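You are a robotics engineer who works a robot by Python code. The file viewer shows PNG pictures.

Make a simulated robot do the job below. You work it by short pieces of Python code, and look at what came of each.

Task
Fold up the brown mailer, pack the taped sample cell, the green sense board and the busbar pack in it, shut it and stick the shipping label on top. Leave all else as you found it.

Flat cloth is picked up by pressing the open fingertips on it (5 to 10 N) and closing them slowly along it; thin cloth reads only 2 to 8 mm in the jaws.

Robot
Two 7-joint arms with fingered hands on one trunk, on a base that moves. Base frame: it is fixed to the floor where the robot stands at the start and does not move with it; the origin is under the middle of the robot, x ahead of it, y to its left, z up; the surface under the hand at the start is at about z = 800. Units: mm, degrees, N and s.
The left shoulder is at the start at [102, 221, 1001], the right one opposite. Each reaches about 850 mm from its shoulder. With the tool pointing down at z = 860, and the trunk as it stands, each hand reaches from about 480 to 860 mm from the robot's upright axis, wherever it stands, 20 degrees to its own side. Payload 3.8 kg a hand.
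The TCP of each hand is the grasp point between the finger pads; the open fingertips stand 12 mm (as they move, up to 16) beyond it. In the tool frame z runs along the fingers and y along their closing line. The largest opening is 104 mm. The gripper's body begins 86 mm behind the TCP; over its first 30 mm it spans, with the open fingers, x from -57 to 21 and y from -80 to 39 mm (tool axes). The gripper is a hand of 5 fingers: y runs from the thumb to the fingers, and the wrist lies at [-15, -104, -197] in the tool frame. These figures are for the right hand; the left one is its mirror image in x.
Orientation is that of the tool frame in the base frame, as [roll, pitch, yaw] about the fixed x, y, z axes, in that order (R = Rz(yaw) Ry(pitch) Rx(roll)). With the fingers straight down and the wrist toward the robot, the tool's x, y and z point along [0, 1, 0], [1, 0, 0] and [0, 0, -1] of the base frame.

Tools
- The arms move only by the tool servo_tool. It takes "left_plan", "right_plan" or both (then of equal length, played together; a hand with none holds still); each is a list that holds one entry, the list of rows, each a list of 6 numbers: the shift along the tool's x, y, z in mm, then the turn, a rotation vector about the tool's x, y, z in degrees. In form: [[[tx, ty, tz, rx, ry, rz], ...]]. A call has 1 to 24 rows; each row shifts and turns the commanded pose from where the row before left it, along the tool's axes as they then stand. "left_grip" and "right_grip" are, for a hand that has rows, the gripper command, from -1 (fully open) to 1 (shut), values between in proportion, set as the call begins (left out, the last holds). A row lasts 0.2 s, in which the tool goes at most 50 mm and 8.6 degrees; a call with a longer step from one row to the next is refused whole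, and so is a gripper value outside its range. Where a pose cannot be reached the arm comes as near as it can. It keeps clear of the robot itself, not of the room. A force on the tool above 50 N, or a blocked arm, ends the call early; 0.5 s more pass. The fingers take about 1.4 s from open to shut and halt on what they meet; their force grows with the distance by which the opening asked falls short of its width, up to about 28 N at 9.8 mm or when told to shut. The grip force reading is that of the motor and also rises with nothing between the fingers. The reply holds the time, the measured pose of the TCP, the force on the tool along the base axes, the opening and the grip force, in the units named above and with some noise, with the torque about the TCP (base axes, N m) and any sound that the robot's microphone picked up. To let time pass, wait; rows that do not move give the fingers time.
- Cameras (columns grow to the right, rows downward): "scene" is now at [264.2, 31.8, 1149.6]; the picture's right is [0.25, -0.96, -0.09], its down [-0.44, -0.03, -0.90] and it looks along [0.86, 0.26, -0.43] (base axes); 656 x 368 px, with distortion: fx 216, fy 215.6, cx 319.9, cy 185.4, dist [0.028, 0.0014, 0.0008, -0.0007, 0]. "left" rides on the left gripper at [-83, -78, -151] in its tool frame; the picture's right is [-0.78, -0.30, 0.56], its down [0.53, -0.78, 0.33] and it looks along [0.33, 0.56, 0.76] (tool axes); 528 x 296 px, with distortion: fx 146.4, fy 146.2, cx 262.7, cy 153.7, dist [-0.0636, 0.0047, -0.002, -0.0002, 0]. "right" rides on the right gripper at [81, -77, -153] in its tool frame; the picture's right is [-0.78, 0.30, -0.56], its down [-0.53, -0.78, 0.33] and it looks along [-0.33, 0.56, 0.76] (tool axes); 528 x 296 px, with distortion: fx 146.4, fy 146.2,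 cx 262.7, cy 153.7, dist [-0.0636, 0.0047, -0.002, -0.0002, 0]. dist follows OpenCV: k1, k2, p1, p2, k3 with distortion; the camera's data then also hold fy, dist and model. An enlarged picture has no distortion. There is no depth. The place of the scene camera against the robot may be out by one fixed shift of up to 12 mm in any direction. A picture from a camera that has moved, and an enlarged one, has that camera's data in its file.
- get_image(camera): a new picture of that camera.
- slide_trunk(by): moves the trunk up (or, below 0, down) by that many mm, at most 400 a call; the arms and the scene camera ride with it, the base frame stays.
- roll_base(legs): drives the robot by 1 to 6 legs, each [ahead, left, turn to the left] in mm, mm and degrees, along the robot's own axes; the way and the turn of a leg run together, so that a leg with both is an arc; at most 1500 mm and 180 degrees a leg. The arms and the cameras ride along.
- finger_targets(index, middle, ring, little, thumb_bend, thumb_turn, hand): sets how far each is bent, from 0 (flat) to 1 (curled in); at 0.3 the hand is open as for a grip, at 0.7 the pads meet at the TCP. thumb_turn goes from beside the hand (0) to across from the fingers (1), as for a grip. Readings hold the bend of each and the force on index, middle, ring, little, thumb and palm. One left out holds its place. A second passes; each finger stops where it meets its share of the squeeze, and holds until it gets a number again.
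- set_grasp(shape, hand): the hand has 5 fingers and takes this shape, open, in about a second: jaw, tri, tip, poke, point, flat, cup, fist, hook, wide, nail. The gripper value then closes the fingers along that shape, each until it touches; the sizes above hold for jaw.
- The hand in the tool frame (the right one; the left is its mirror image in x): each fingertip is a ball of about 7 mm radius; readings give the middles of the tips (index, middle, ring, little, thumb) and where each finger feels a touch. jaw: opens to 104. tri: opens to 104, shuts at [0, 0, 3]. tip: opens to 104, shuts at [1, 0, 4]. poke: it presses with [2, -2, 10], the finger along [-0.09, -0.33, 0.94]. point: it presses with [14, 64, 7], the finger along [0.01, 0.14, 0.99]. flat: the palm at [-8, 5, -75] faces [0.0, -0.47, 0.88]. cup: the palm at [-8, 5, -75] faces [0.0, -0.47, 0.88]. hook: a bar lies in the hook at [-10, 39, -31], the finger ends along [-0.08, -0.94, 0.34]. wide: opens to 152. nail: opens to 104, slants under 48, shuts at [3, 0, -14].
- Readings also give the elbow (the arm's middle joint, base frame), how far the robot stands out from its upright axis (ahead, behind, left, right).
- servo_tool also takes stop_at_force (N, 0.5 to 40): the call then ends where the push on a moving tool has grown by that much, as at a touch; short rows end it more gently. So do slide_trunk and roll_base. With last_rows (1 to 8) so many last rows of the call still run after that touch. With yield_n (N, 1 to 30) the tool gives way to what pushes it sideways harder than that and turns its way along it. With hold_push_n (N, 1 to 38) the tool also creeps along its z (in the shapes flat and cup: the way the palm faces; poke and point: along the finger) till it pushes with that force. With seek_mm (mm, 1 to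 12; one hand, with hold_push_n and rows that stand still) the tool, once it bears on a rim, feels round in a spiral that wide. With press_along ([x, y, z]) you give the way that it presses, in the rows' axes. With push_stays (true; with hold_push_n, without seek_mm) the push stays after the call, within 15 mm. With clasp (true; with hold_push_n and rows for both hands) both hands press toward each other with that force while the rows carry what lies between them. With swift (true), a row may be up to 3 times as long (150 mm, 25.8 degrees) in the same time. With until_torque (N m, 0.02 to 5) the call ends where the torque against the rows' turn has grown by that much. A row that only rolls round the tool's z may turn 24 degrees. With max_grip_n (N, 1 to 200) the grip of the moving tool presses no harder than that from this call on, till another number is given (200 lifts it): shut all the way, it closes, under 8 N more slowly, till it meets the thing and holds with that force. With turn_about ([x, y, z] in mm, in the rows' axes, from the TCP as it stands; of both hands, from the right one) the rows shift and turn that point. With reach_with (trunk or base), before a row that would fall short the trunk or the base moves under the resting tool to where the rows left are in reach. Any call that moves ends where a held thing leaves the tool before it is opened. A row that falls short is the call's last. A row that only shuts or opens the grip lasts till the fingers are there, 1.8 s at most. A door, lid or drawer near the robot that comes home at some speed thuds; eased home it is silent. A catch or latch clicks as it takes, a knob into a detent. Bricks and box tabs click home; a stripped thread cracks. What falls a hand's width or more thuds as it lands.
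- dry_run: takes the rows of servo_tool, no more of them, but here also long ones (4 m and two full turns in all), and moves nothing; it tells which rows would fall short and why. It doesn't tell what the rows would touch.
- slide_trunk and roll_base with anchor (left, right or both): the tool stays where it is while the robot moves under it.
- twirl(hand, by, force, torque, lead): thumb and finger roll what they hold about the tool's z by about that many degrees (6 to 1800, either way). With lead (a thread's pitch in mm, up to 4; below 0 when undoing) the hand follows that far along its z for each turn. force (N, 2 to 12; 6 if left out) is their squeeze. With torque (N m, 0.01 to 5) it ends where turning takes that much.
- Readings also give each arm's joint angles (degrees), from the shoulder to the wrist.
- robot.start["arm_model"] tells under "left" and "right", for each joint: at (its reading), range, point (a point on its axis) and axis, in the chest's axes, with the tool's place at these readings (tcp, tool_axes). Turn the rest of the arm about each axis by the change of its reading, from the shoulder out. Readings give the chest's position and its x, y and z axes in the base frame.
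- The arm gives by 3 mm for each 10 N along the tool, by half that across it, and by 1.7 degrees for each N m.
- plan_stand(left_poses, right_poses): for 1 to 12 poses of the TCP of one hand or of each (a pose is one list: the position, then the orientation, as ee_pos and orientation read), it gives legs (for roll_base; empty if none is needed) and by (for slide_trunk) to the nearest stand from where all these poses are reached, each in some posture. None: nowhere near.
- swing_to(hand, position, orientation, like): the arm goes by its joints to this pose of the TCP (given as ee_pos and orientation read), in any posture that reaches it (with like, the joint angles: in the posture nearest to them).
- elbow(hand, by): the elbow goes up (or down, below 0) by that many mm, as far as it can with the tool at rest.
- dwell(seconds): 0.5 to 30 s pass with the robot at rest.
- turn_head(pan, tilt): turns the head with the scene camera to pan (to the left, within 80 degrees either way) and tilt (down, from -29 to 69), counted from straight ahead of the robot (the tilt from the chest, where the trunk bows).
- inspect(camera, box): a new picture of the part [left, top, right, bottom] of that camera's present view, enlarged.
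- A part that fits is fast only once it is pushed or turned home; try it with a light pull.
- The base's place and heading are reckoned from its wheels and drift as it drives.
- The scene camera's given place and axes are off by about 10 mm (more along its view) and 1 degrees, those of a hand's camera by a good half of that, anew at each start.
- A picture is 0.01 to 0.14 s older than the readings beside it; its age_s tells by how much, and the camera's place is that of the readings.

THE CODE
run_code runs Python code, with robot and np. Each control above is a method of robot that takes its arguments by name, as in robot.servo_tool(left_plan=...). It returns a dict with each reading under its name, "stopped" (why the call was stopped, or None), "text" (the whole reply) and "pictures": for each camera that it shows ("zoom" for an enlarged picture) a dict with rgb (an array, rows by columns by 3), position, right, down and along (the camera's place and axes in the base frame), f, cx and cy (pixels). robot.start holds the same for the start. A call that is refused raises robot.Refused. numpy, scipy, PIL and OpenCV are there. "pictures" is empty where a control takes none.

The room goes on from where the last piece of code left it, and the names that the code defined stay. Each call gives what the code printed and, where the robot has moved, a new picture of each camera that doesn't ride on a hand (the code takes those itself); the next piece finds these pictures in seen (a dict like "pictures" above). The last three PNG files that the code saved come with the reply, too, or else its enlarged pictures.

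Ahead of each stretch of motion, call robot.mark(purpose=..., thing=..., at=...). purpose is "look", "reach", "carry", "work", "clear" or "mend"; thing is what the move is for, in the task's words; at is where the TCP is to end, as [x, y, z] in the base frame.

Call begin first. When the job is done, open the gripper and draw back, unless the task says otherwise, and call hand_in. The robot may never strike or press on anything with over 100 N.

Request:
begin()

```text
The code runs in /workdir/runs/start0.
clock: 0.0
left_ee_pos: [558.5, 198.4, 1050.0]
left_orientation: [-180.0, 0.0, 89.9]
left_contact_force: [0.0, -0.1, -0.1]
left_torque: [0.08, -0.02, 0.03]
left_width: 103.9
left_gripper_force: 0.0
left_shape: jaw
left_bend: [0.3, 0.3, 0.3, 0.3, 0.3, 0.97]
left_finger forces: [0.0, 0.0, 0.0, 0.0, 0.1, 0.1]
left_fingertips: [[-5.9, 57.4, 3.6], [11.3, 58.5, 3.9], [27.6, 60.3, 0.2], [42.4, 57.3, -19.2], [0.3, -59.7, 1.6]]
left_joint angles: [103.2, 40.7, -37.8, 104.1, 62.0, -115.2, 42.3]
left_elbow: [338.6, 398.3, 1001.5]
right_ee_pos: [528.3, -211.8, 1081.7]
right_orientation: [-179.9, 0.0, 90.0]
right_contact_force: [-0.8, 0.4, 0.5]
right_torque: [0.01, -0.01, 0.02]
right_width: 103.5
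right_gripper_force: 0.0
right_shape: jaw
right_bend: [0.3, 0.3, 0.3, 0.3, 0.3, 0.97]
right_finger forces: [0.0, 0.0, 0.1, 0.1, 0.0, 0.0]
right_fingertips: [[5.0, 57.9, 2.6], [-11.1, 60.0, 4.2], [-28.6, 59.3, -0.2], [-42.6, 56.6, -18.7], [-0.9, -58.3, 2.5]]
right_joint angles: [113.0, 47.4, -44.1, 105.1, -107.2, 114.2, -134.9]
right_elbow: [317.0, -422.7, 1034.5]
trunk travel left (down, up): [-100.0, 356.0]
robot x, y, heading: [-2.1, 1.1, 0.1]
stands out: [634.0, 316.0, 478.0, 502.0]
chest position: [63.5, -0.6, 1013.7]
chest axes: [[0.9458, 0.0, -0.3246], [0.0, 1.0, 0.0], [0.3246, 0.0, 0.9458]]
head pan, tilt: [15.5, 7.1]
at 0 s; pictures: scene
```

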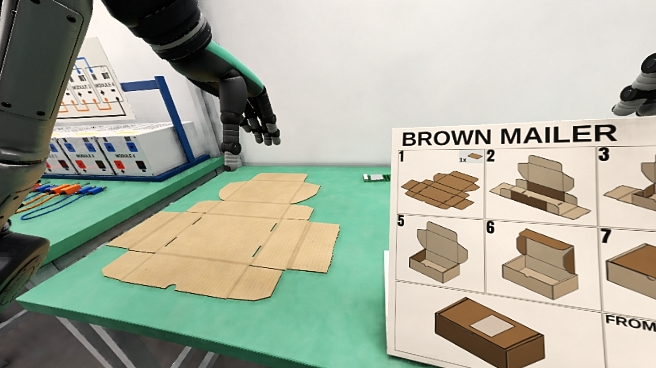

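```python
import numpy as np, json
from PIL import Image
s=robot.start
for k,v in s.items():
    if k not in('pictures','text'): print(k,v)
p=s['pictures']['scene']
print({k:v for k,v in p.items() if k!='rgb'})
r=robot.inspect(camera='scene',box=[380,110,656,368])
r=robot.inspect(camera='scene',box=[90,160,350,310])
```

```text
stopped None
clock 0.0
left_ee_pos [558.5, 198.4, 1050.0]
left_orientation [-180.0, 0.0, 89.9]
left_contact_force [0.0, -0.1, -0.1]
left_torque [0.08, -0.02, 0.03]
left_width 103.9
left_gripper_force 0.0
left_shape jaw
left_bend [0.3, 0.3, 0.3, 0.3, 0.3, 0.97]
left_finger forces [0.0, 0.0, 0.0, 0.0, 0.1, 0.1]
left_fingertips [[-5.9, 57.4, 3.6], [11.3, 58.5, 3.9], [27.6, 60.3, 0.2], [42.4, 57.3, -19.2], [0.3, -59.7, 1.6]]
left_joint angles [103.2, 40.7, -37.8, 104.1, 62.0, -115.2, 42.3]
left_elbow [338.6, 398.3, 1001.5]
right_ee_pos [528.3, -211.8, 1081.7]
right_orientation [-179.9, 0.0, 90.0]
right_contact_force [-0.8, 0.4, 0.5]
right_torque [0.01, -0.01, 0.02]
right_width 103.5
right_gripper_force 0.0
right_shape jaw
right_bend [0.3, 0.3, 0.3, 0.3, 0.3, 0.97]
right_finger forces [0.0, 0.0, 0.1, 0.1, 0.0, 0.0]
right_fingertips [[5.0, 57.9, 2.6], [-11.1, 60.0, 4.2], [-28.6, 59.3, -0.2], [-42.6, 56.6, -18.7], [-0.9, -58.3, 2.5]]
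right_joint angles [113.0, 47.4, -44.1, 105.1, -107.2, 114.2, -134.9]
right_elbow [317.0, -422.7, 1034.5]
trunk travel left (down, up) [-100.0, 356.0]
robot x, y, heading [-2.1, 1.1, 0.1]
stands out [634.0, 316.0, 478.0, 502.0]
chest position [63.5, -0.6, 1013.7]
chest axes [[0.9458, 0.0, -0.3246], [0.0, 1.0, 0.0], [0.3246, 0.0, 0.9458]]
head pan, tilt [15.5, 7.1]
arm_model {'left': {'at': [103.16, 40.68, -37.76, 104.05, 62.04, -115.17, 42.26], 'range': [[-66.0, 170.0], [-23.0, 147.0], [-147.0, 147.0], [2.0, 144.0], [-164.0, 164.0], [-115.0, 115.0], [-172.0, 172.0]], 'point': [[39.6, 152.1, 0.2], [39.6, 221.1, 0.2], [104.2, 278.2, 15.3], [261.3, 397.7, 76.1], [286.4, 349.2, 170.5], [291.5, 213.4, 347.4], [337.1, 213.4, 316.6]], 'axis': [[0.0, -1.0, 0.0], [-0.2281, 0.0, 0.9736], [-0.7384, -0.6518, -0.173], [0.6414, -0.5996, -0.4786], [-0.0228, 0.6087, -0.7931], [-0.3766, -0.7401, -0.5572], [-0.8285, 0.0, 0.56]], 'slides': [False, False, False, False, False, False, False], 'tcp': [454.3, 198.4, 194.7], 'tool_axes': [[0.0, 1.0, 0.0], [0.9458, 0.0, 0.3246], [0.3246, 0.0, -0.9458]]}, 'right': {'at': [113.04, 47.39, -44.05, 105.12, -107.19, 114.24, -134.86], 'range': [[-66.0, 170.0], [-23.0, 147.0], [-147.0, 147.0], [2.0, 144.0], [-164.0, 164.0], [-115.0, 115.0], [-172.0, 172.0]], 'point': [[39.6, -152.1, 0.2], [39.6, -221.1, 0.2], [94.1, -285.6, 23.4], [227.1, -422.1, 103.1], [248.5, -371.6, 197.3], [253.0, -227.5, 367.5], [298.6, -227.5, 336.6]], 'axis': [[0.0, -1.0, 0.0], [0.3916, 0.0, -0.9201], [0.6229, -0.736, 0.2651], [-0.759, -0.4866, 0.4326], [0.0204, 0.6464, 0.7628], [-0.3974, 0.7053, -0.587], [0.8281, 0.0001, -0.5605]], 'slides': [False, False, False, False, False, False, False], 'tcp': [415.7, -212.5, 214.7], 'tool_axes': [[-0.0002, 1.0, 0.0], [0.946, 0.0001, 0.3241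], [0.3241, 0.0001, -0.946]]}}
{'position': array([ 264.2,   31.8, 1149.6]), 'right': array([ 0.252 , -0.9638, -0.0865]), 'down': array([-0.4354, -0.0331, -0.8996]), 'along': array([ 0.8643,  0.2644, -0.428 ]), 'f': 216.0, 'cx': 319.9, 'cy': 185.4, 'fy': 215.6, 'dist': array([ 0.028 ,  0.0014,  0.0008, -0.0007,  0.    ]), 'model': 'radial', 'age_s': 0.106}
at 0 s; pictures: 002_zoom.png, 003_zoom.png
```

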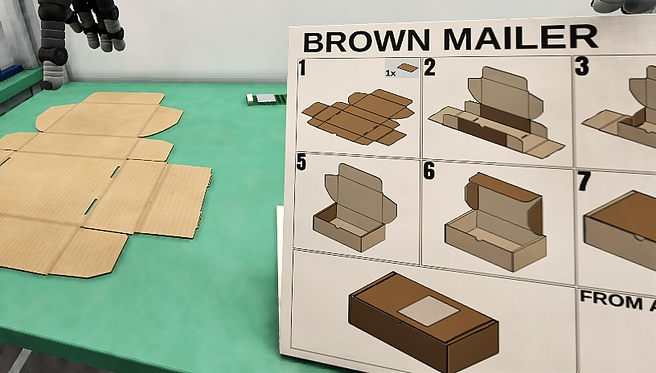

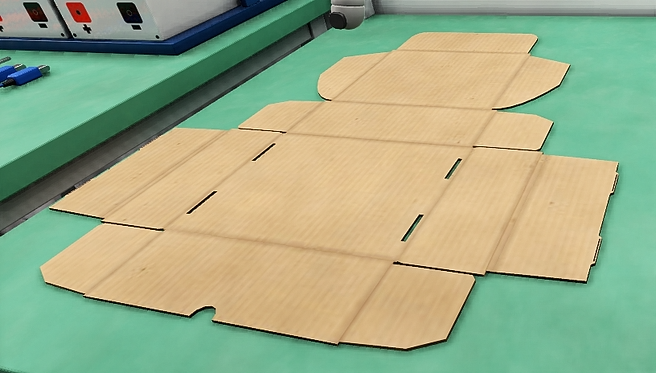

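```python
robot.mark(purpose='look',thing='instruction sheet and parts',at=[528,-212,1082])
r=robot.turn_head(pan=-25,tilt=12)
print(r['text'])
```

```text
clock: 1.5
left_ee_pos: [558.5, 198.4, 1050.0]
left_orientation: [-180.0, 0.0, 89.9]
left_contact_force: [0.4, 0.3, 0.0]
left_torque: [-0.01, 0.0, -0.02]
left_width: 103.9
left_gripper_force: 0.0
left_shape: jaw
left_bend: [0.3, 0.3, 0.3, 0.3, 0.3, 0.97]
left_finger forces: [0.0, 0.0, 0.0, 0.0, 0.0, 0.0]
left_fingertips: [[-5.9, 57.4, 3.6], [11.3, 58.5, 3.9], [27.6, 60.3, 0.2], [42.4, 57.3, -19.2], [0.3, -59.7, 1.6]]
left_joint angles: [103.2, 40.7, -37.8, 104.1, 62.0, -115.2, 42.3]
left_elbow: [338.6, 398.3, 1001.5]
right_ee_pos: [528.3, -211.8, 1081.7]
right_orientation: [-179.9, 0.0, 90.0]
right_contact_force: [-0.2, -0.1, 0.2]
right_torque: [0.02, -0.03, -0.03]
right_width: 103.5
right_gripper_force: 0.1
right_shape: jaw
right_bend: [0.3, 0.3, 0.3, 0.3, 0.3, 0.97]
right_finger forces: [0.0, 0.0, 0.0, 0.0, 0.0, 0.1]
right_fingertips: [[5.0, 57.9, 2.6], [-11.1, 60.0, 4.2], [-28.6, 59.3, -0.2], [-42.6, 56.6, -18.7], [-0.9, -58.3, 2.5]]
right_joint angles: [113.0, 47.4, -44.1, 105.1, -107.2, 114.2, -134.9]
right_elbow: [317.0, -422.7, 1034.5]
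trunk travel left (down, up): [-100.0, 356.0]
robot x, y, heading: [-2.1, 1.1, 0.1]
stands out: [634.0, 316.0, 478.0, 502.0]
chest position: [63.5, -0.6, 1013.7]
chest axes: [[0.9459, 0.0, -0.3246], [0.0, 1.0, 0.0], [0.3246, 0.0, 0.9459]]
head pan, tilt: [-24.9, 11.9]
at 1 s; pictures: scene
```

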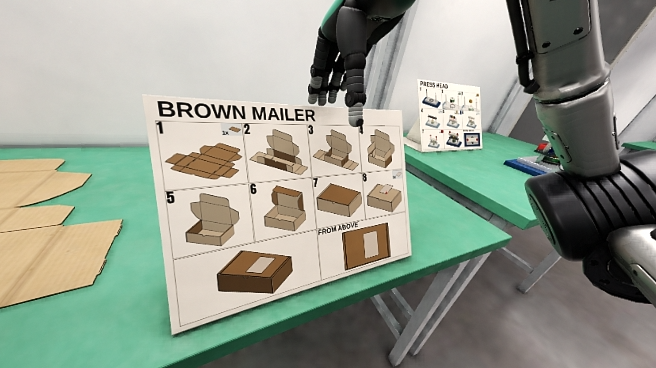

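```python
def save(p,name,sc=1):
    im=Image.fromarray(p['rgb'])
    if sc!=1: im=im.resize((int(im.width*sc),int(im.height*sc)),Image.LANCZOS)
    im.save(name)
def zoom(cam,box,name=None,sc=1.5):
    r=robot.inspect(camera=cam,box=box)
    p=r['pictures']['zoom']
    if name: save(p,name,sc)
    return p
a=zoom('scene',[150,115,310,195],'a.png',2)
b=zoom('scene',[290,115,415,225],'b.png',2)
c=zoom('scene',[160,170,320,260],'c.png',2)
```

```text
at 1 s; pictures: a.png, b.png, c.png
```

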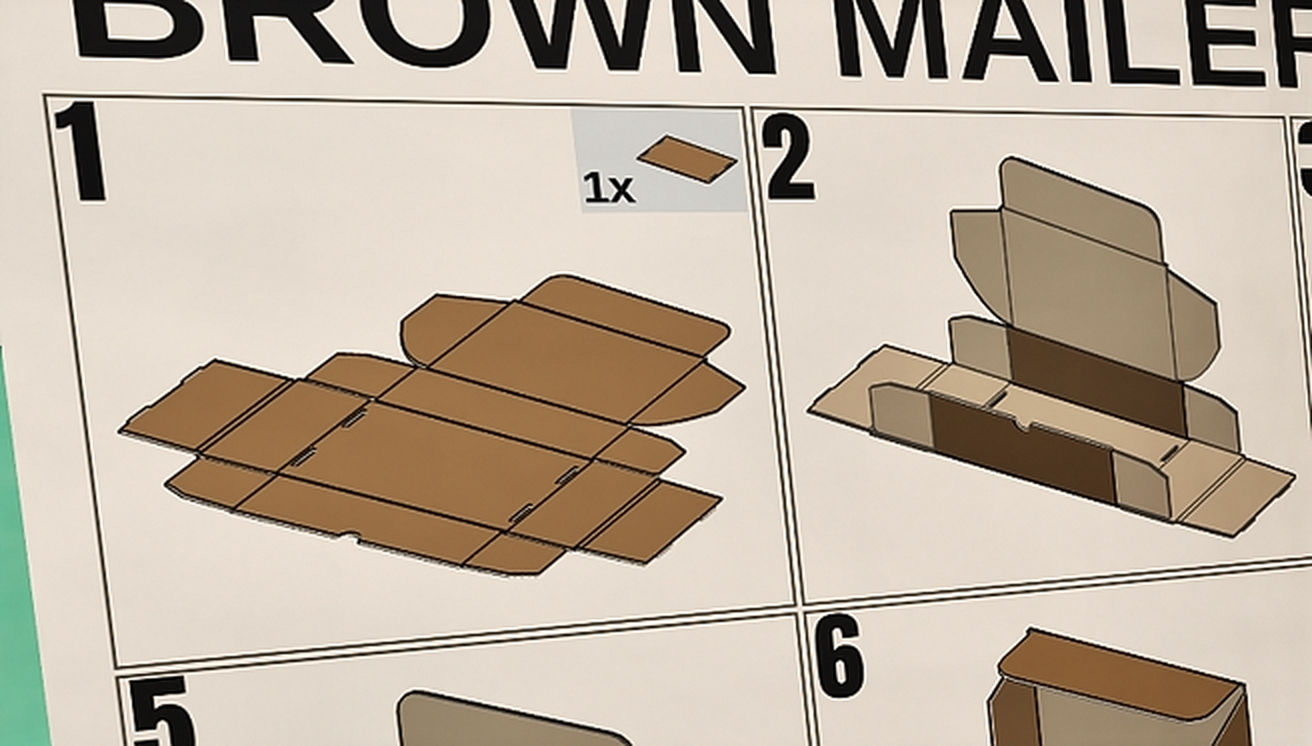

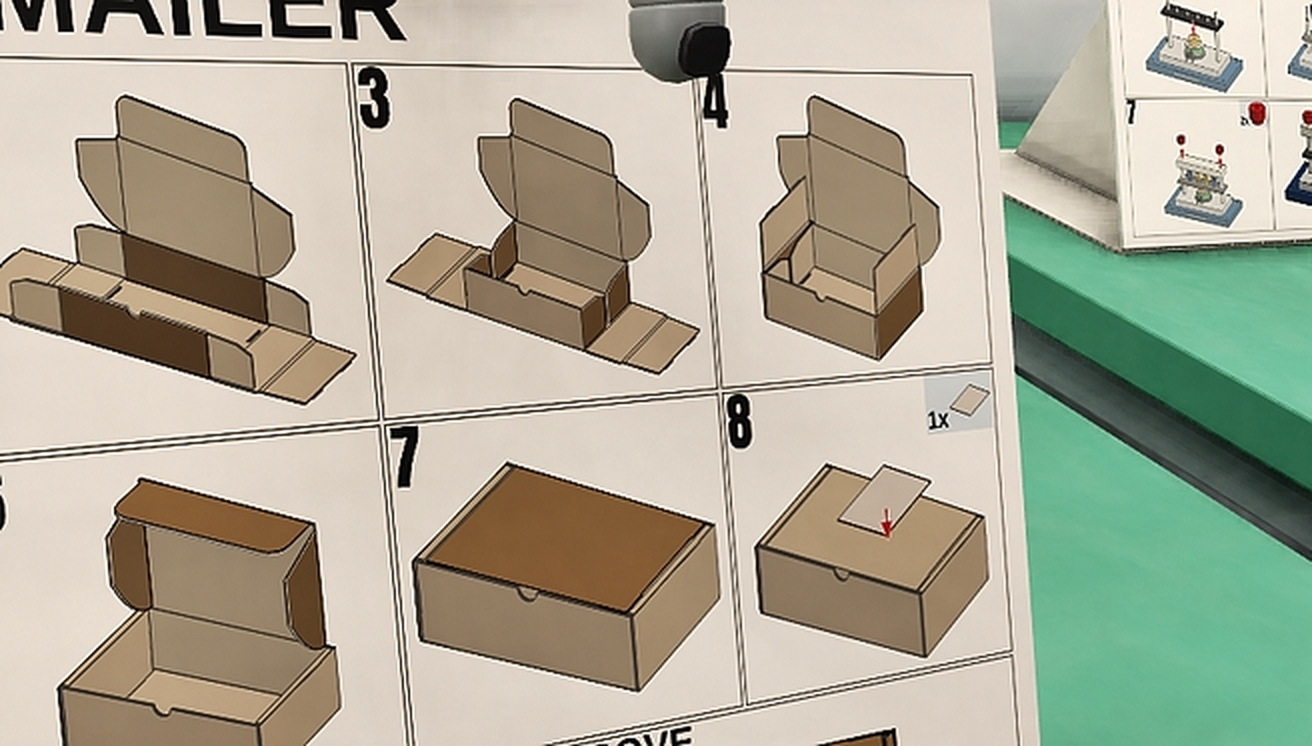

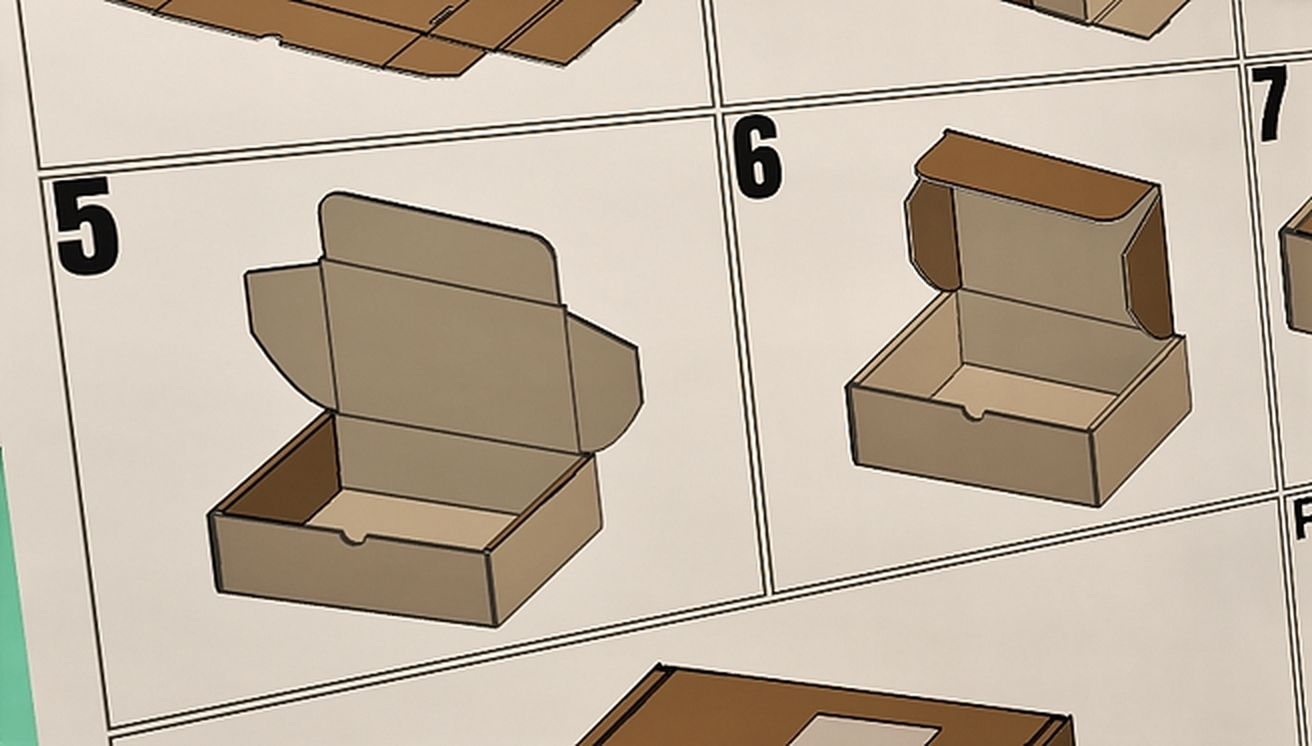

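```python
a=zoom('scene',[200,205,420,310],'a.png',2)
L0=robot.get_image(camera='left')['pictures']['left'];save(L0,'b.png',2)
R0=robot.get_image(camera='right')['pictures']['right'];save(R0,'c.png',2)
for p in (L0,R0): print({k:v for k,v in p.items() if k!='rgb'})
```

```text
{'position': array([ 482.2,  116.2, 1200.5]), 'right': array([-0.2974, -0.775 , -0.5575]), 'down': array([-0.7762,  0.5363, -0.3314]), 'along': array([ 0.5559,  0.3342, -0.7612]), 'f': 146.4, 'cx': 262.7, 'cy': 153.7, 'fy': 146.2, 'dist': array([-0.0636,  0.0047, -0.002 , -0.0002,  0.    ]), 'model': 'radial', 'age_s': 0.097}
{'position': array([ 450.6, -131.7, 1235.2]), 'right': array([ 0.2965, -0.7765,  0.5559]), 'down': array([-0.7774, -0.5344, -0.3318]), 'along': array([ 0.5548, -0.3338, -0.7621]), 'f': 146.4, 'cx': 262.7, 'cy': 153.7, 'fy': 146.2, 'dist': array([-0.0636,  0.0047, -0.002 , -0.0002,  0.    ]), 'model': 'radial', 'age_s': 0.118}
at 1 s; pictures: a.png, b.png, c.png
```

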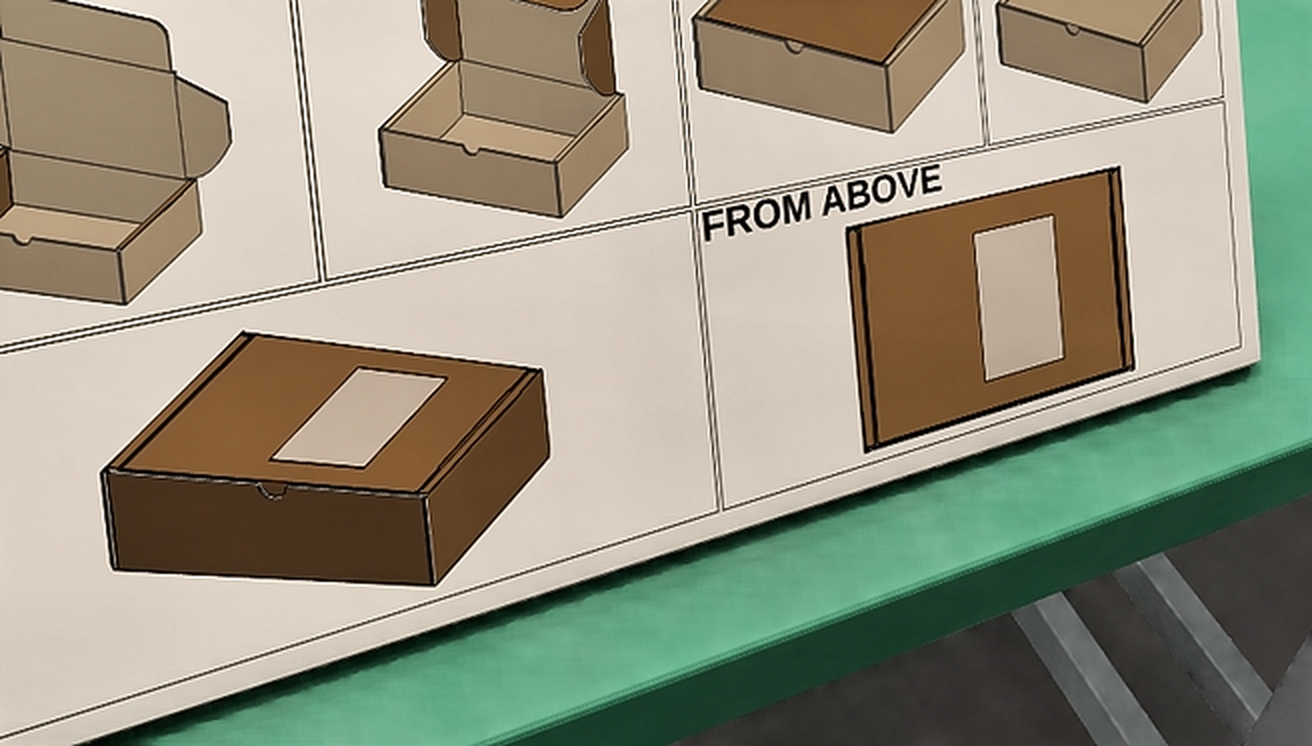

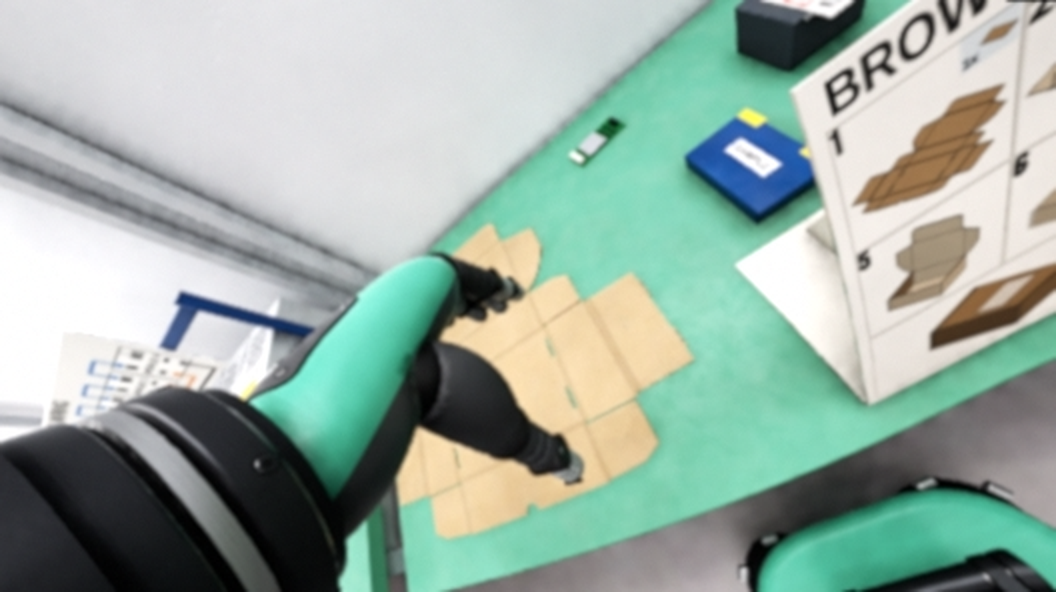

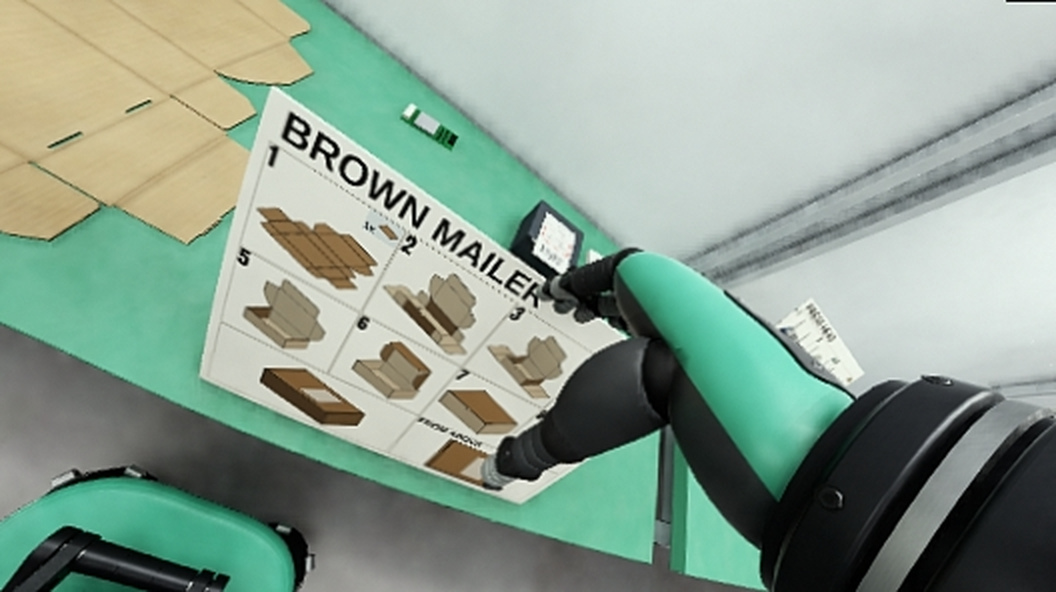

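```python
a=zoom('left',[270,0,450,120],'a.png',2)
b=zoom('right',[190,40,330,160],'b.png',2)
c=zoom('right',[0,0,170,130],'c.png',2)
```

```text
at 1 s; pictures: a.png, b.png, c.png
```

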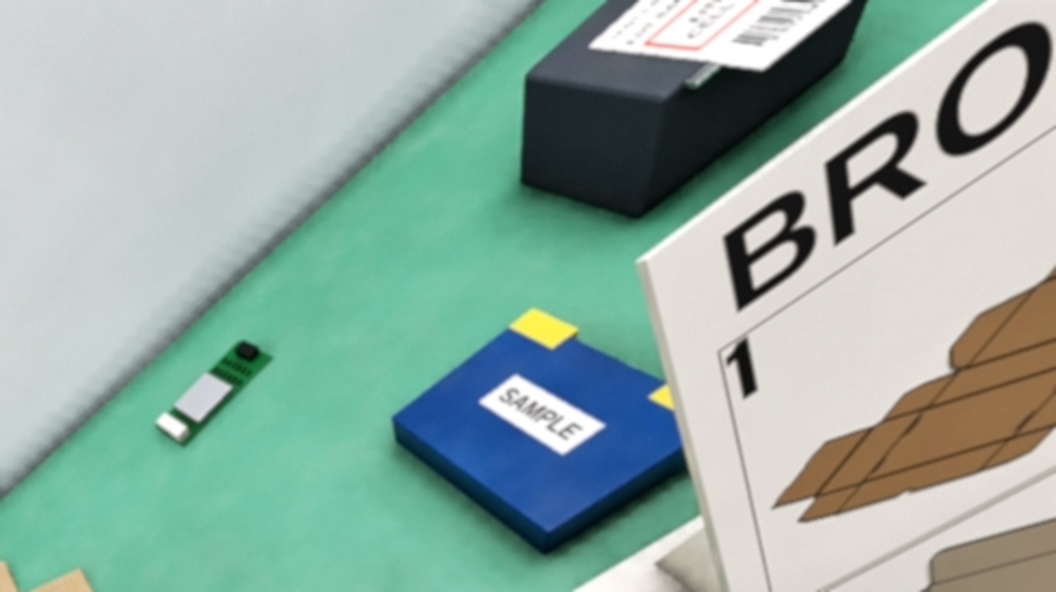

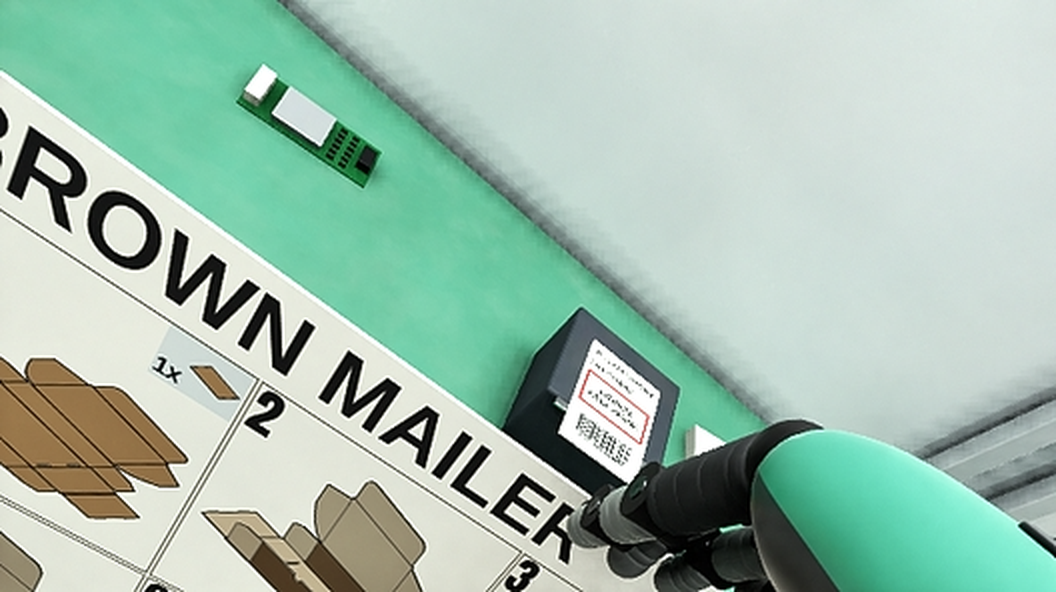

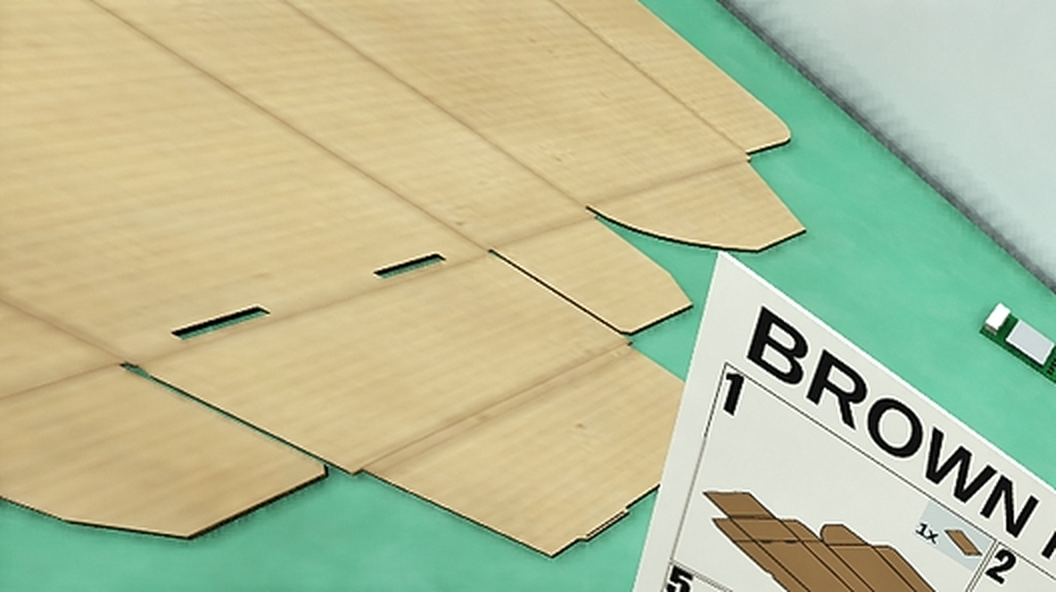

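```python
import cv2
from scipy.spatial.transform import Rotation as Rot
def camR(p): 
    M=np.array([p['right'],p['down'],p['along']],float)
    u,_,vt=np.linalg.svd(M); return u@vt
def proj(p,P):
    P=np.asarray(P,float); sh=P.shape[:-1]
    Q=(P.reshape(-1,3)-p['position'])@camR(p).T
    x=Q[:,0]/Q[:,2];y=Q[:,1]/Q[:,2]
    d=p.get('dist')
    if d is not None:
        k1,k2,p1,p2,k3=d; r2=x*x+y*y; rad=1+k1*r2+k2*r2*r2+k3*r2**3
        x,y=x*rad+2*p1*x*y+p2*(r2+2*x*x), y*rad+p1*(r2+2*y*y)+2*p2*x*y
    u=p['f']*x+p['cx']; v=p.get('fy',p['f'])*y+p['cy']
    u[Q[:,2]<=1]=-1e4
    return np.stack([u,v],-1).reshape(sh+(2,))
def ray(p,uv):
    K=np.array([[p['f'],0,p['cx']],[0,p.get('fy',p['f']),p['cy']],[0,0,1]])
    d=p.get('dist'); d=np.zeros(5) if d is None else np.array(d,float)
    xy=cv2.undistortPointsIter(np.array([[uv]],float),K,d,None,None,(3,100,1e-9))[0,0]
    v=camR(p).T@np.array([xy[0],xy[1],1]); return v/np.linalg.norm(v)
def onz(p,uv,z=800,sc=1):
    uv=((uv[0]+.5)/sc-.5,(uv[1]+.5)/sc-.5)
    d=ray(p,uv); o=p['position']; return o+d*(z-o[2])/d[2]
def ortho(p,xr,yr,z=800,s=2,grid=50):
    xs=np.arange(xr[1],xr[0],-1/s); ys=np.arange(yr[1],yr[0],-1/s)
    X,Y=np.meshgrid(xs,ys,indexing='ij')
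    uv=proj(p,np.stack([X,Y,np.full_like(X,z)],-1)).astype(np.float32)
    im=cv2.remap(p['rgb'],uv[...,0],uv[...,1],cv2.INTER_CUBIC)
    im=np.ascontiguousarray(im)
    if grid:
        ov=im.copy()
        for x in range(int(np.ceil(xr[0]/grid))*grid,xr[1]+1,grid):
            r=int(round((xr[1]-x)*s)); cv2.line(ov,(0,r),(im.shape[1],r),(0,0,255),1); cv2.putText(im,str(x),(2,r-2),0,0.45,(255,0,0),1);cv2.putText(ov,str(x),(2,r-2),0,0.45,(255,0,0),1)
        for y in range(int(np.ceil(yr[0]/grid))*grid,yr[1]+1,grid):
            c=int(round((yr[1]-y)*s)); cv2.line(ov,(c,0),(c,im.shape[0]),(0,0,255),1); cv2.putText(im,str(y),(c+2,12),0,0.45,(255,0,0),1);cv2.putText(ov,str(y),(c+2,12),0,0.45,(255,0,0),1)
        im=cv2.addWeighted(im,0.7,ov,0.3,0)
    return im
S0=robot.start['pictures']['scene']
Image.fromarray(ortho(S0,(330,1130),(-150,650),s=1.3)).save('a.png')
Image.fromarray(ortho(L0,(330,1130),(-500,650),s=1.1)).save('b.png')
Image.fromarray(ortho(R0,(330,1130),(-600,550),s=1.1)).save('c.png')
```

```text
at 1 s; pictures: a.png, b.png, c.png
```

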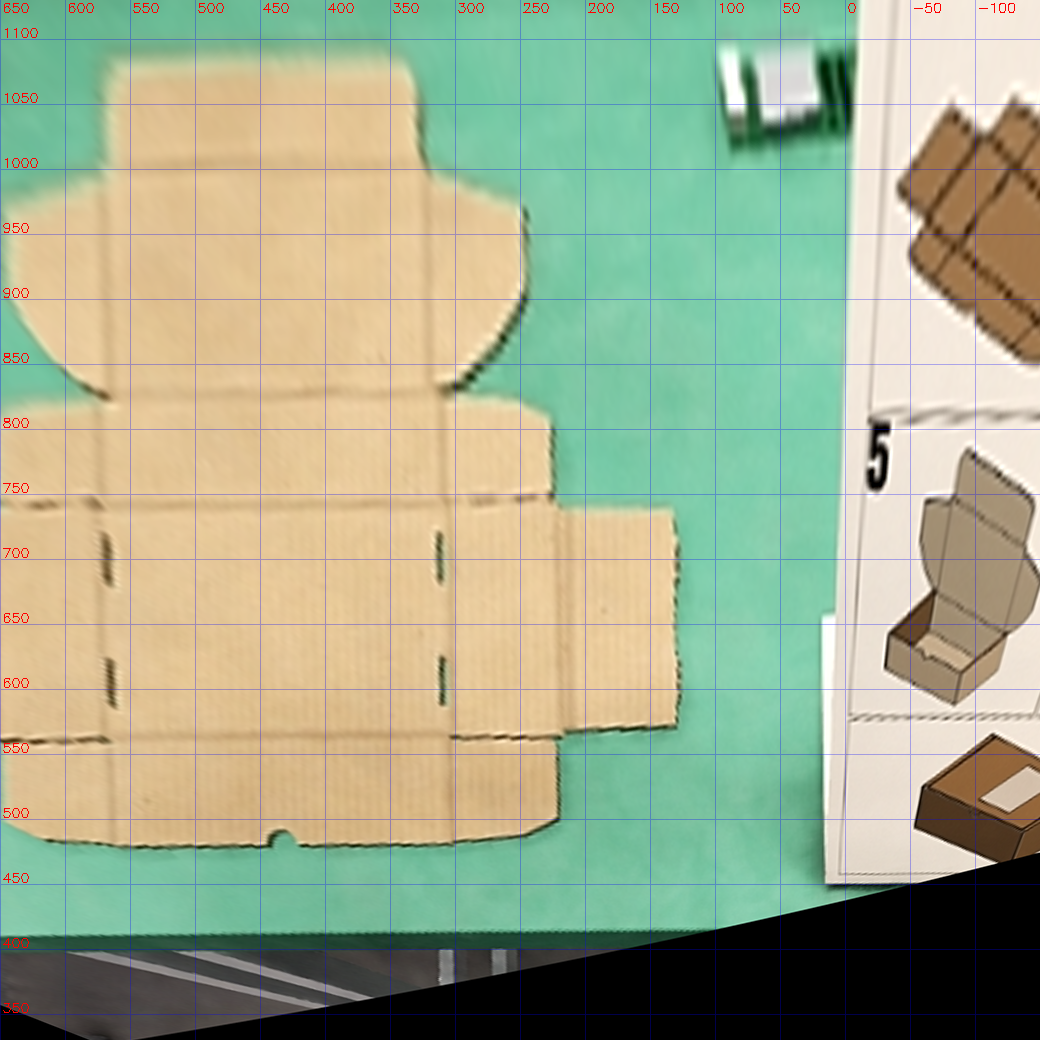

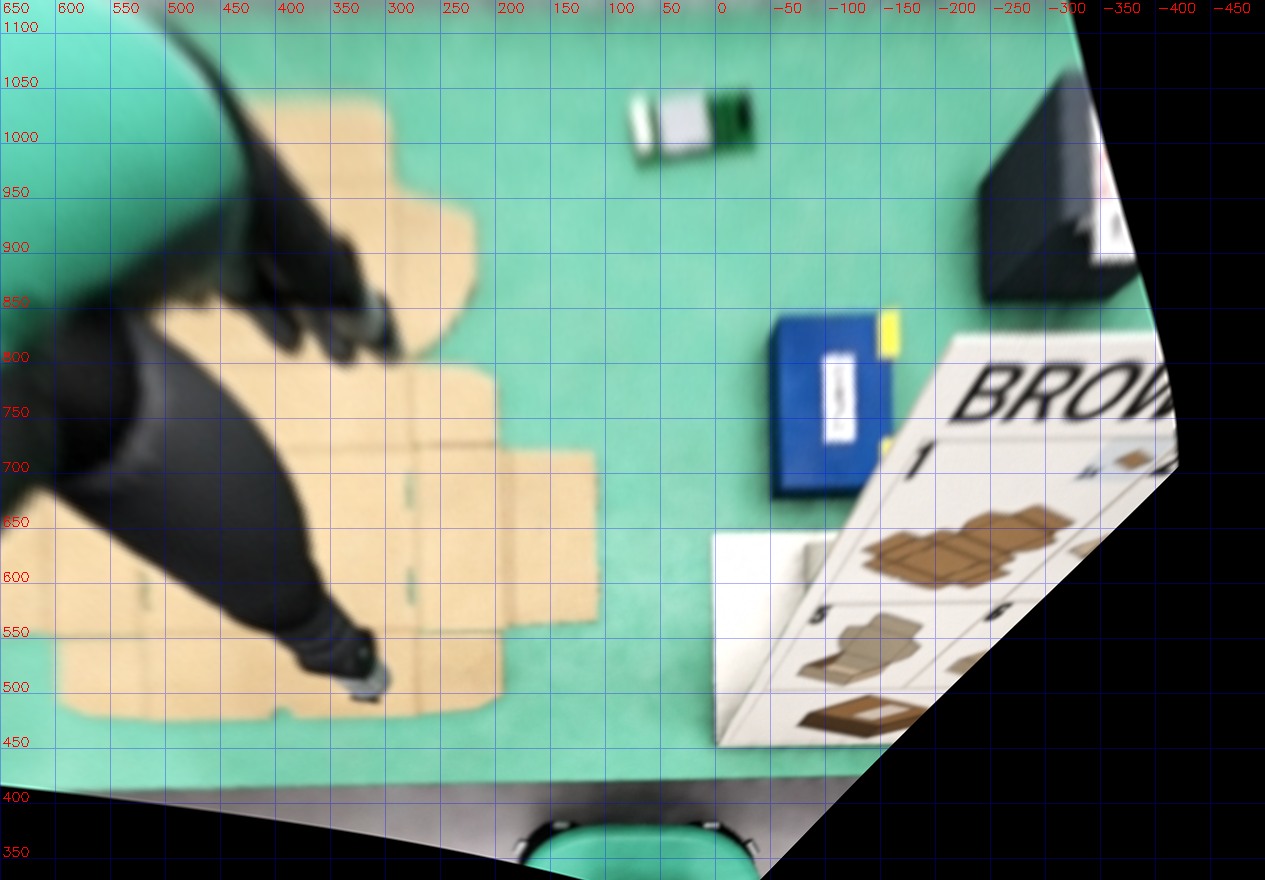

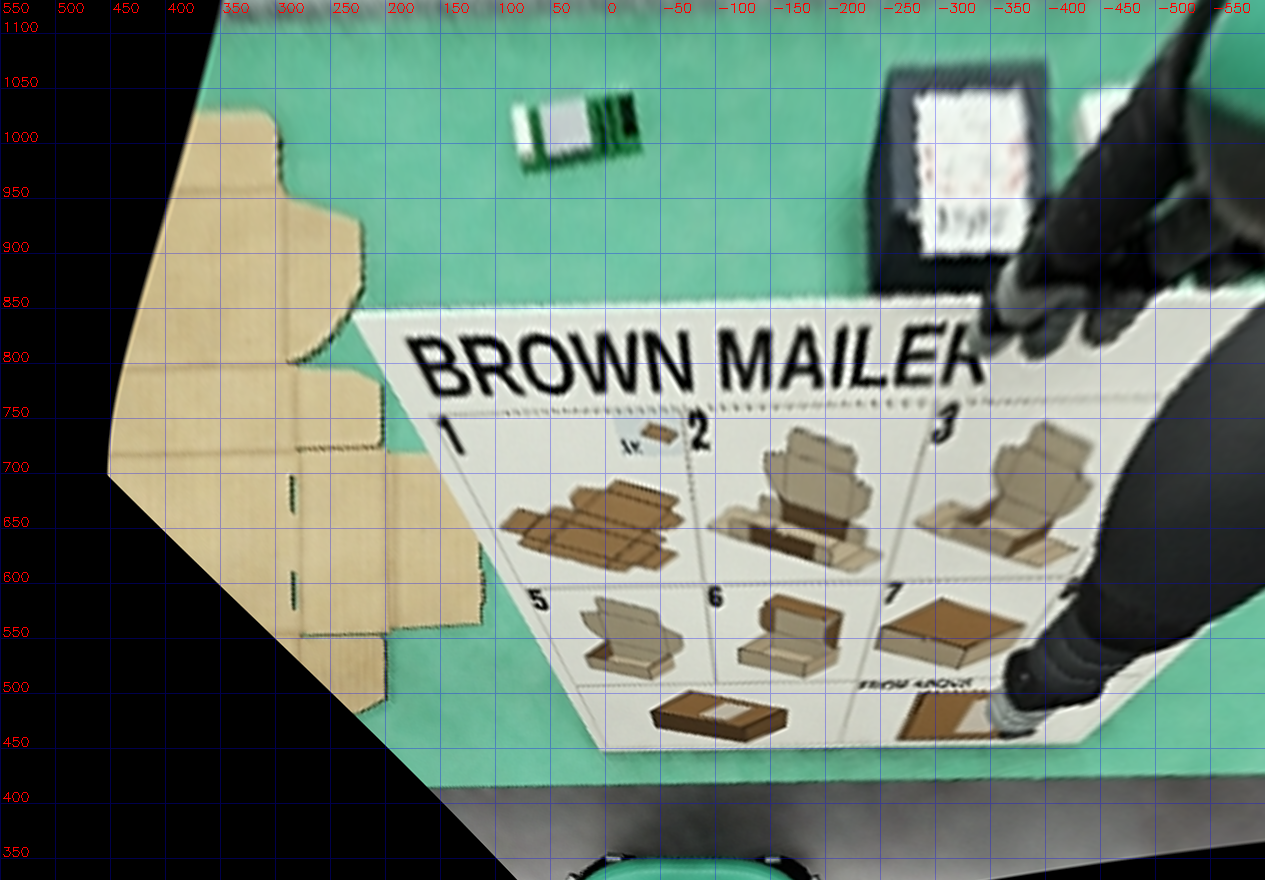

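```python
S1=seen['scene']
a=zoom('scene',[0,205,140,315],'a.png',2)
b=zoom('scene',[295,70,385,130],'b.png',2)
c=zoom('right',[215,195,305,255],'c.png',2)
def tri(obs):
    A=np.zeros((3,3));b=np.zeros(3)
    for p,uv in obs:
        d=ray(p,uv);M=np.eye(3)-np.outer(d,d);A+=M;b+=M@p['position']
    X=np.linalg.solve(A,b)
    return X,[np.round(proj(p,X)-uv,1) for p,uv in obs]
print(tri([(R0,(137.2,43.2)),(L0,(395.3,44.8))]))
print(tri([(S0,(391,128)),(S1,(142,94)),(R0,(137.2,43.2)),(L0,(395.3,44.8))]))
```

```text
(array([ 598.38110609,    4.29110557, 1068.38008811]), [array([-1.2,  1.8]), array([-1.4, -2.4])])
(array([ 593.36202006,   13.65198229, 1077.79166246]), [array([3.4, 2.9]), array([10.2,  3.5]), array([-12.7,  -9.1]), array([-5.6, -2.7])])
at 1 s; pictures: a.png, b.png, c.png
```

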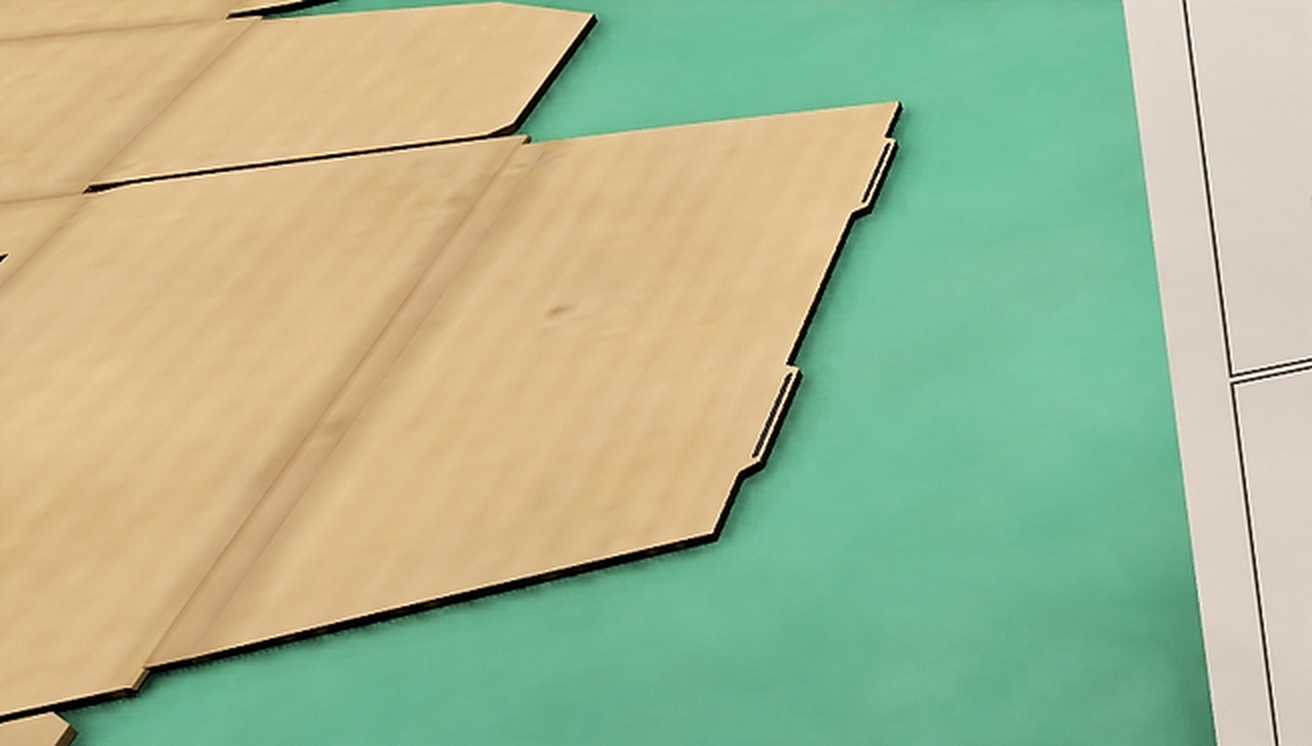

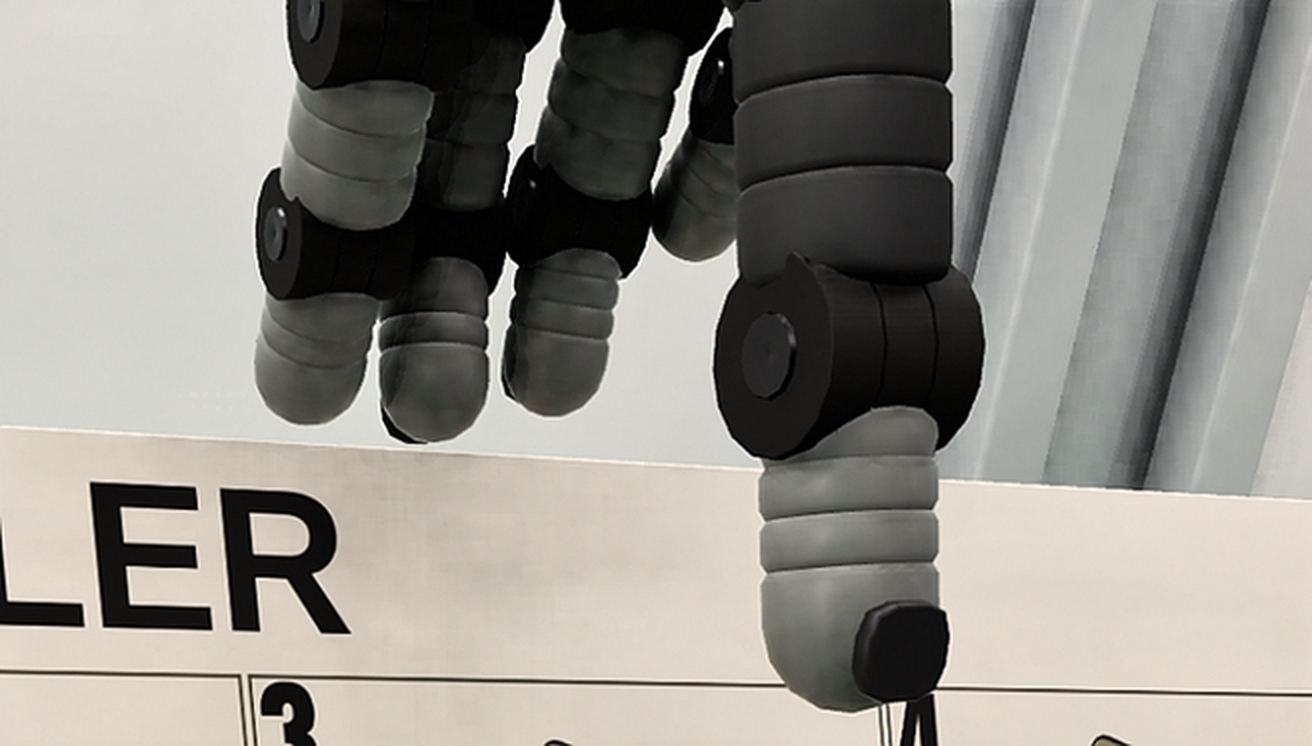

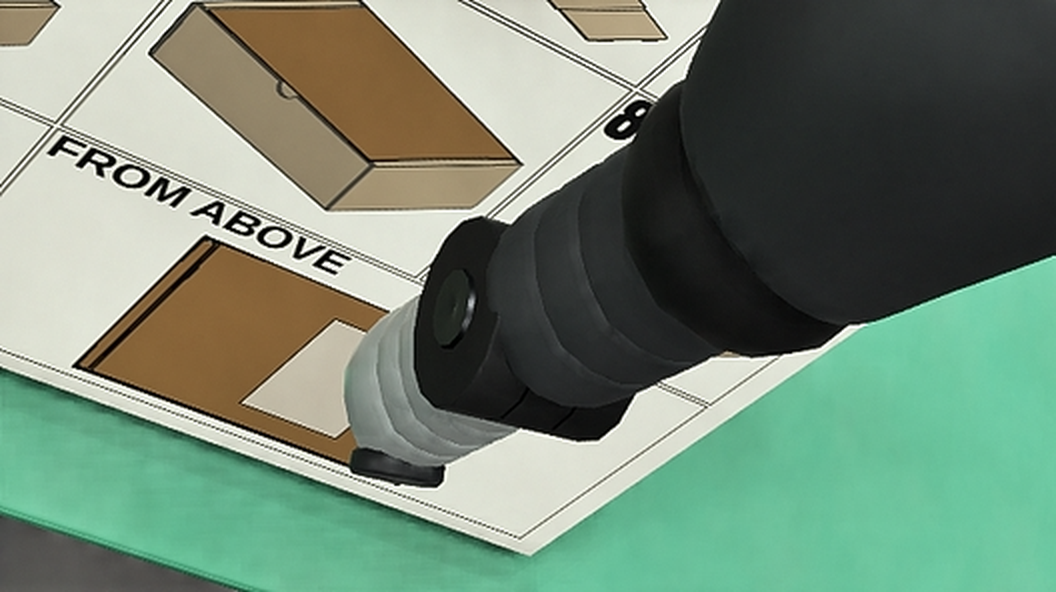

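```python
ZB=b  # placeholder (overwritten by tri's local only)
zfing=zoom('scene',[295,70,385,130])
st0=dict(robot.start)
LOG=[]
def brief(r,hands=('left','right')):
    print('t',r.get('clock'),'stopped:',r.get('stopped'))
    for h in hands:
        print(h,'pos',r[h+'_ee_pos'],'ori',r[h+'_orientation'],'F',r[h+'_contact_force'],'T',r[h+'_torque'],'w',r[h+'_width'],'g',r[h+'_gripper_force'],'ff',r[h+'_finger forces'])
    known=('clock','left_','right_','trunk travel','robot x','stands out','chest ','head pan')
    for l in r['text'].split('\n'):
        if not l.startswith(known): print('  >',l)
robot.mark(purpose='reach',thing='brown mailer',at=[558,198,1250])
ST=robot.slide_trunk(by=200)
print(ST['text'])
```

```text
clock: 4.5
left_ee_pos: [558.5, 198.9, 1248.9]
left_orientation: [-179.8, 0.1, 89.9]
left_contact_force: [-0.1, 0.1, -0.4]
left_torque: [0.01, 0.0, 0.02]
left_width: 103.9
left_gripper_force: 0.0
left_shape: jaw
left_bend: [0.3, 0.3, 0.3, 0.3, 0.3, 0.97]
left_finger forces: [0.0, 0.0, 0.1, 0.1, 0.0, 0.0]
left_fingertips: [[-5.9, 57.4, 3.6], [11.3, 58.5, 3.9], [27.6, 60.3, 0.2], [42.4, 57.3, -19.2], [0.3, -59.7, 1.6]]
left_joint angles: [83.3, 31.0, -33.9, 90.5, 47.9, -110.9, 31.1]
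left_elbow: [291.0, 357.4, 1204.3]
right_ee_pos: [528.0, -212.2, 1279.6]
right_orientation: [-179.9, -0.1, 90.1]
right_contact_force: [0.3, -0.7, 0.3]
right_torque: [-0.01, 0.01, -0.03]
right_width: 103.5
right_gripper_force: 0.0
right_shape: jaw
right_bend: [0.3, 0.3, 0.3, 0.3, 0.3, 0.97]
right_finger forces: [0.0, 0.0, 0.1, 0.0, 0.0, 0.1]
right_fingertips: [[5.0, 57.9, 2.6], [-11.1, 60.0, 4.2], [-28.6, 59.3, -0.2], [-42.6, 56.6, -18.7], [-0.9, -58.3, 2.5]]
right_joint angles: [103.1, 46.3, -58.4, 93.5, -108.4, 101.2, -139.9]
right_elbow: [244.6, -414.3, 1273.0]
trunk travel left (down, up): [-300.0, 156.0]
robot x, y, heading: [-2.0, 1.1, 0.1]
stands out: [634.0, 316.0, 436.0, 493.0]
chest position: [-9.2, -0.5, 1226.0]
chest axes: [[0.9976, 0.0, -0.0687], [0.0, 1.0, 0.0], [0.0687, 0.0, 0.9976]]
head pan, tilt: [-25.0, 11.9]
at 5 s; pictures: scene, 018_zoom.png
```

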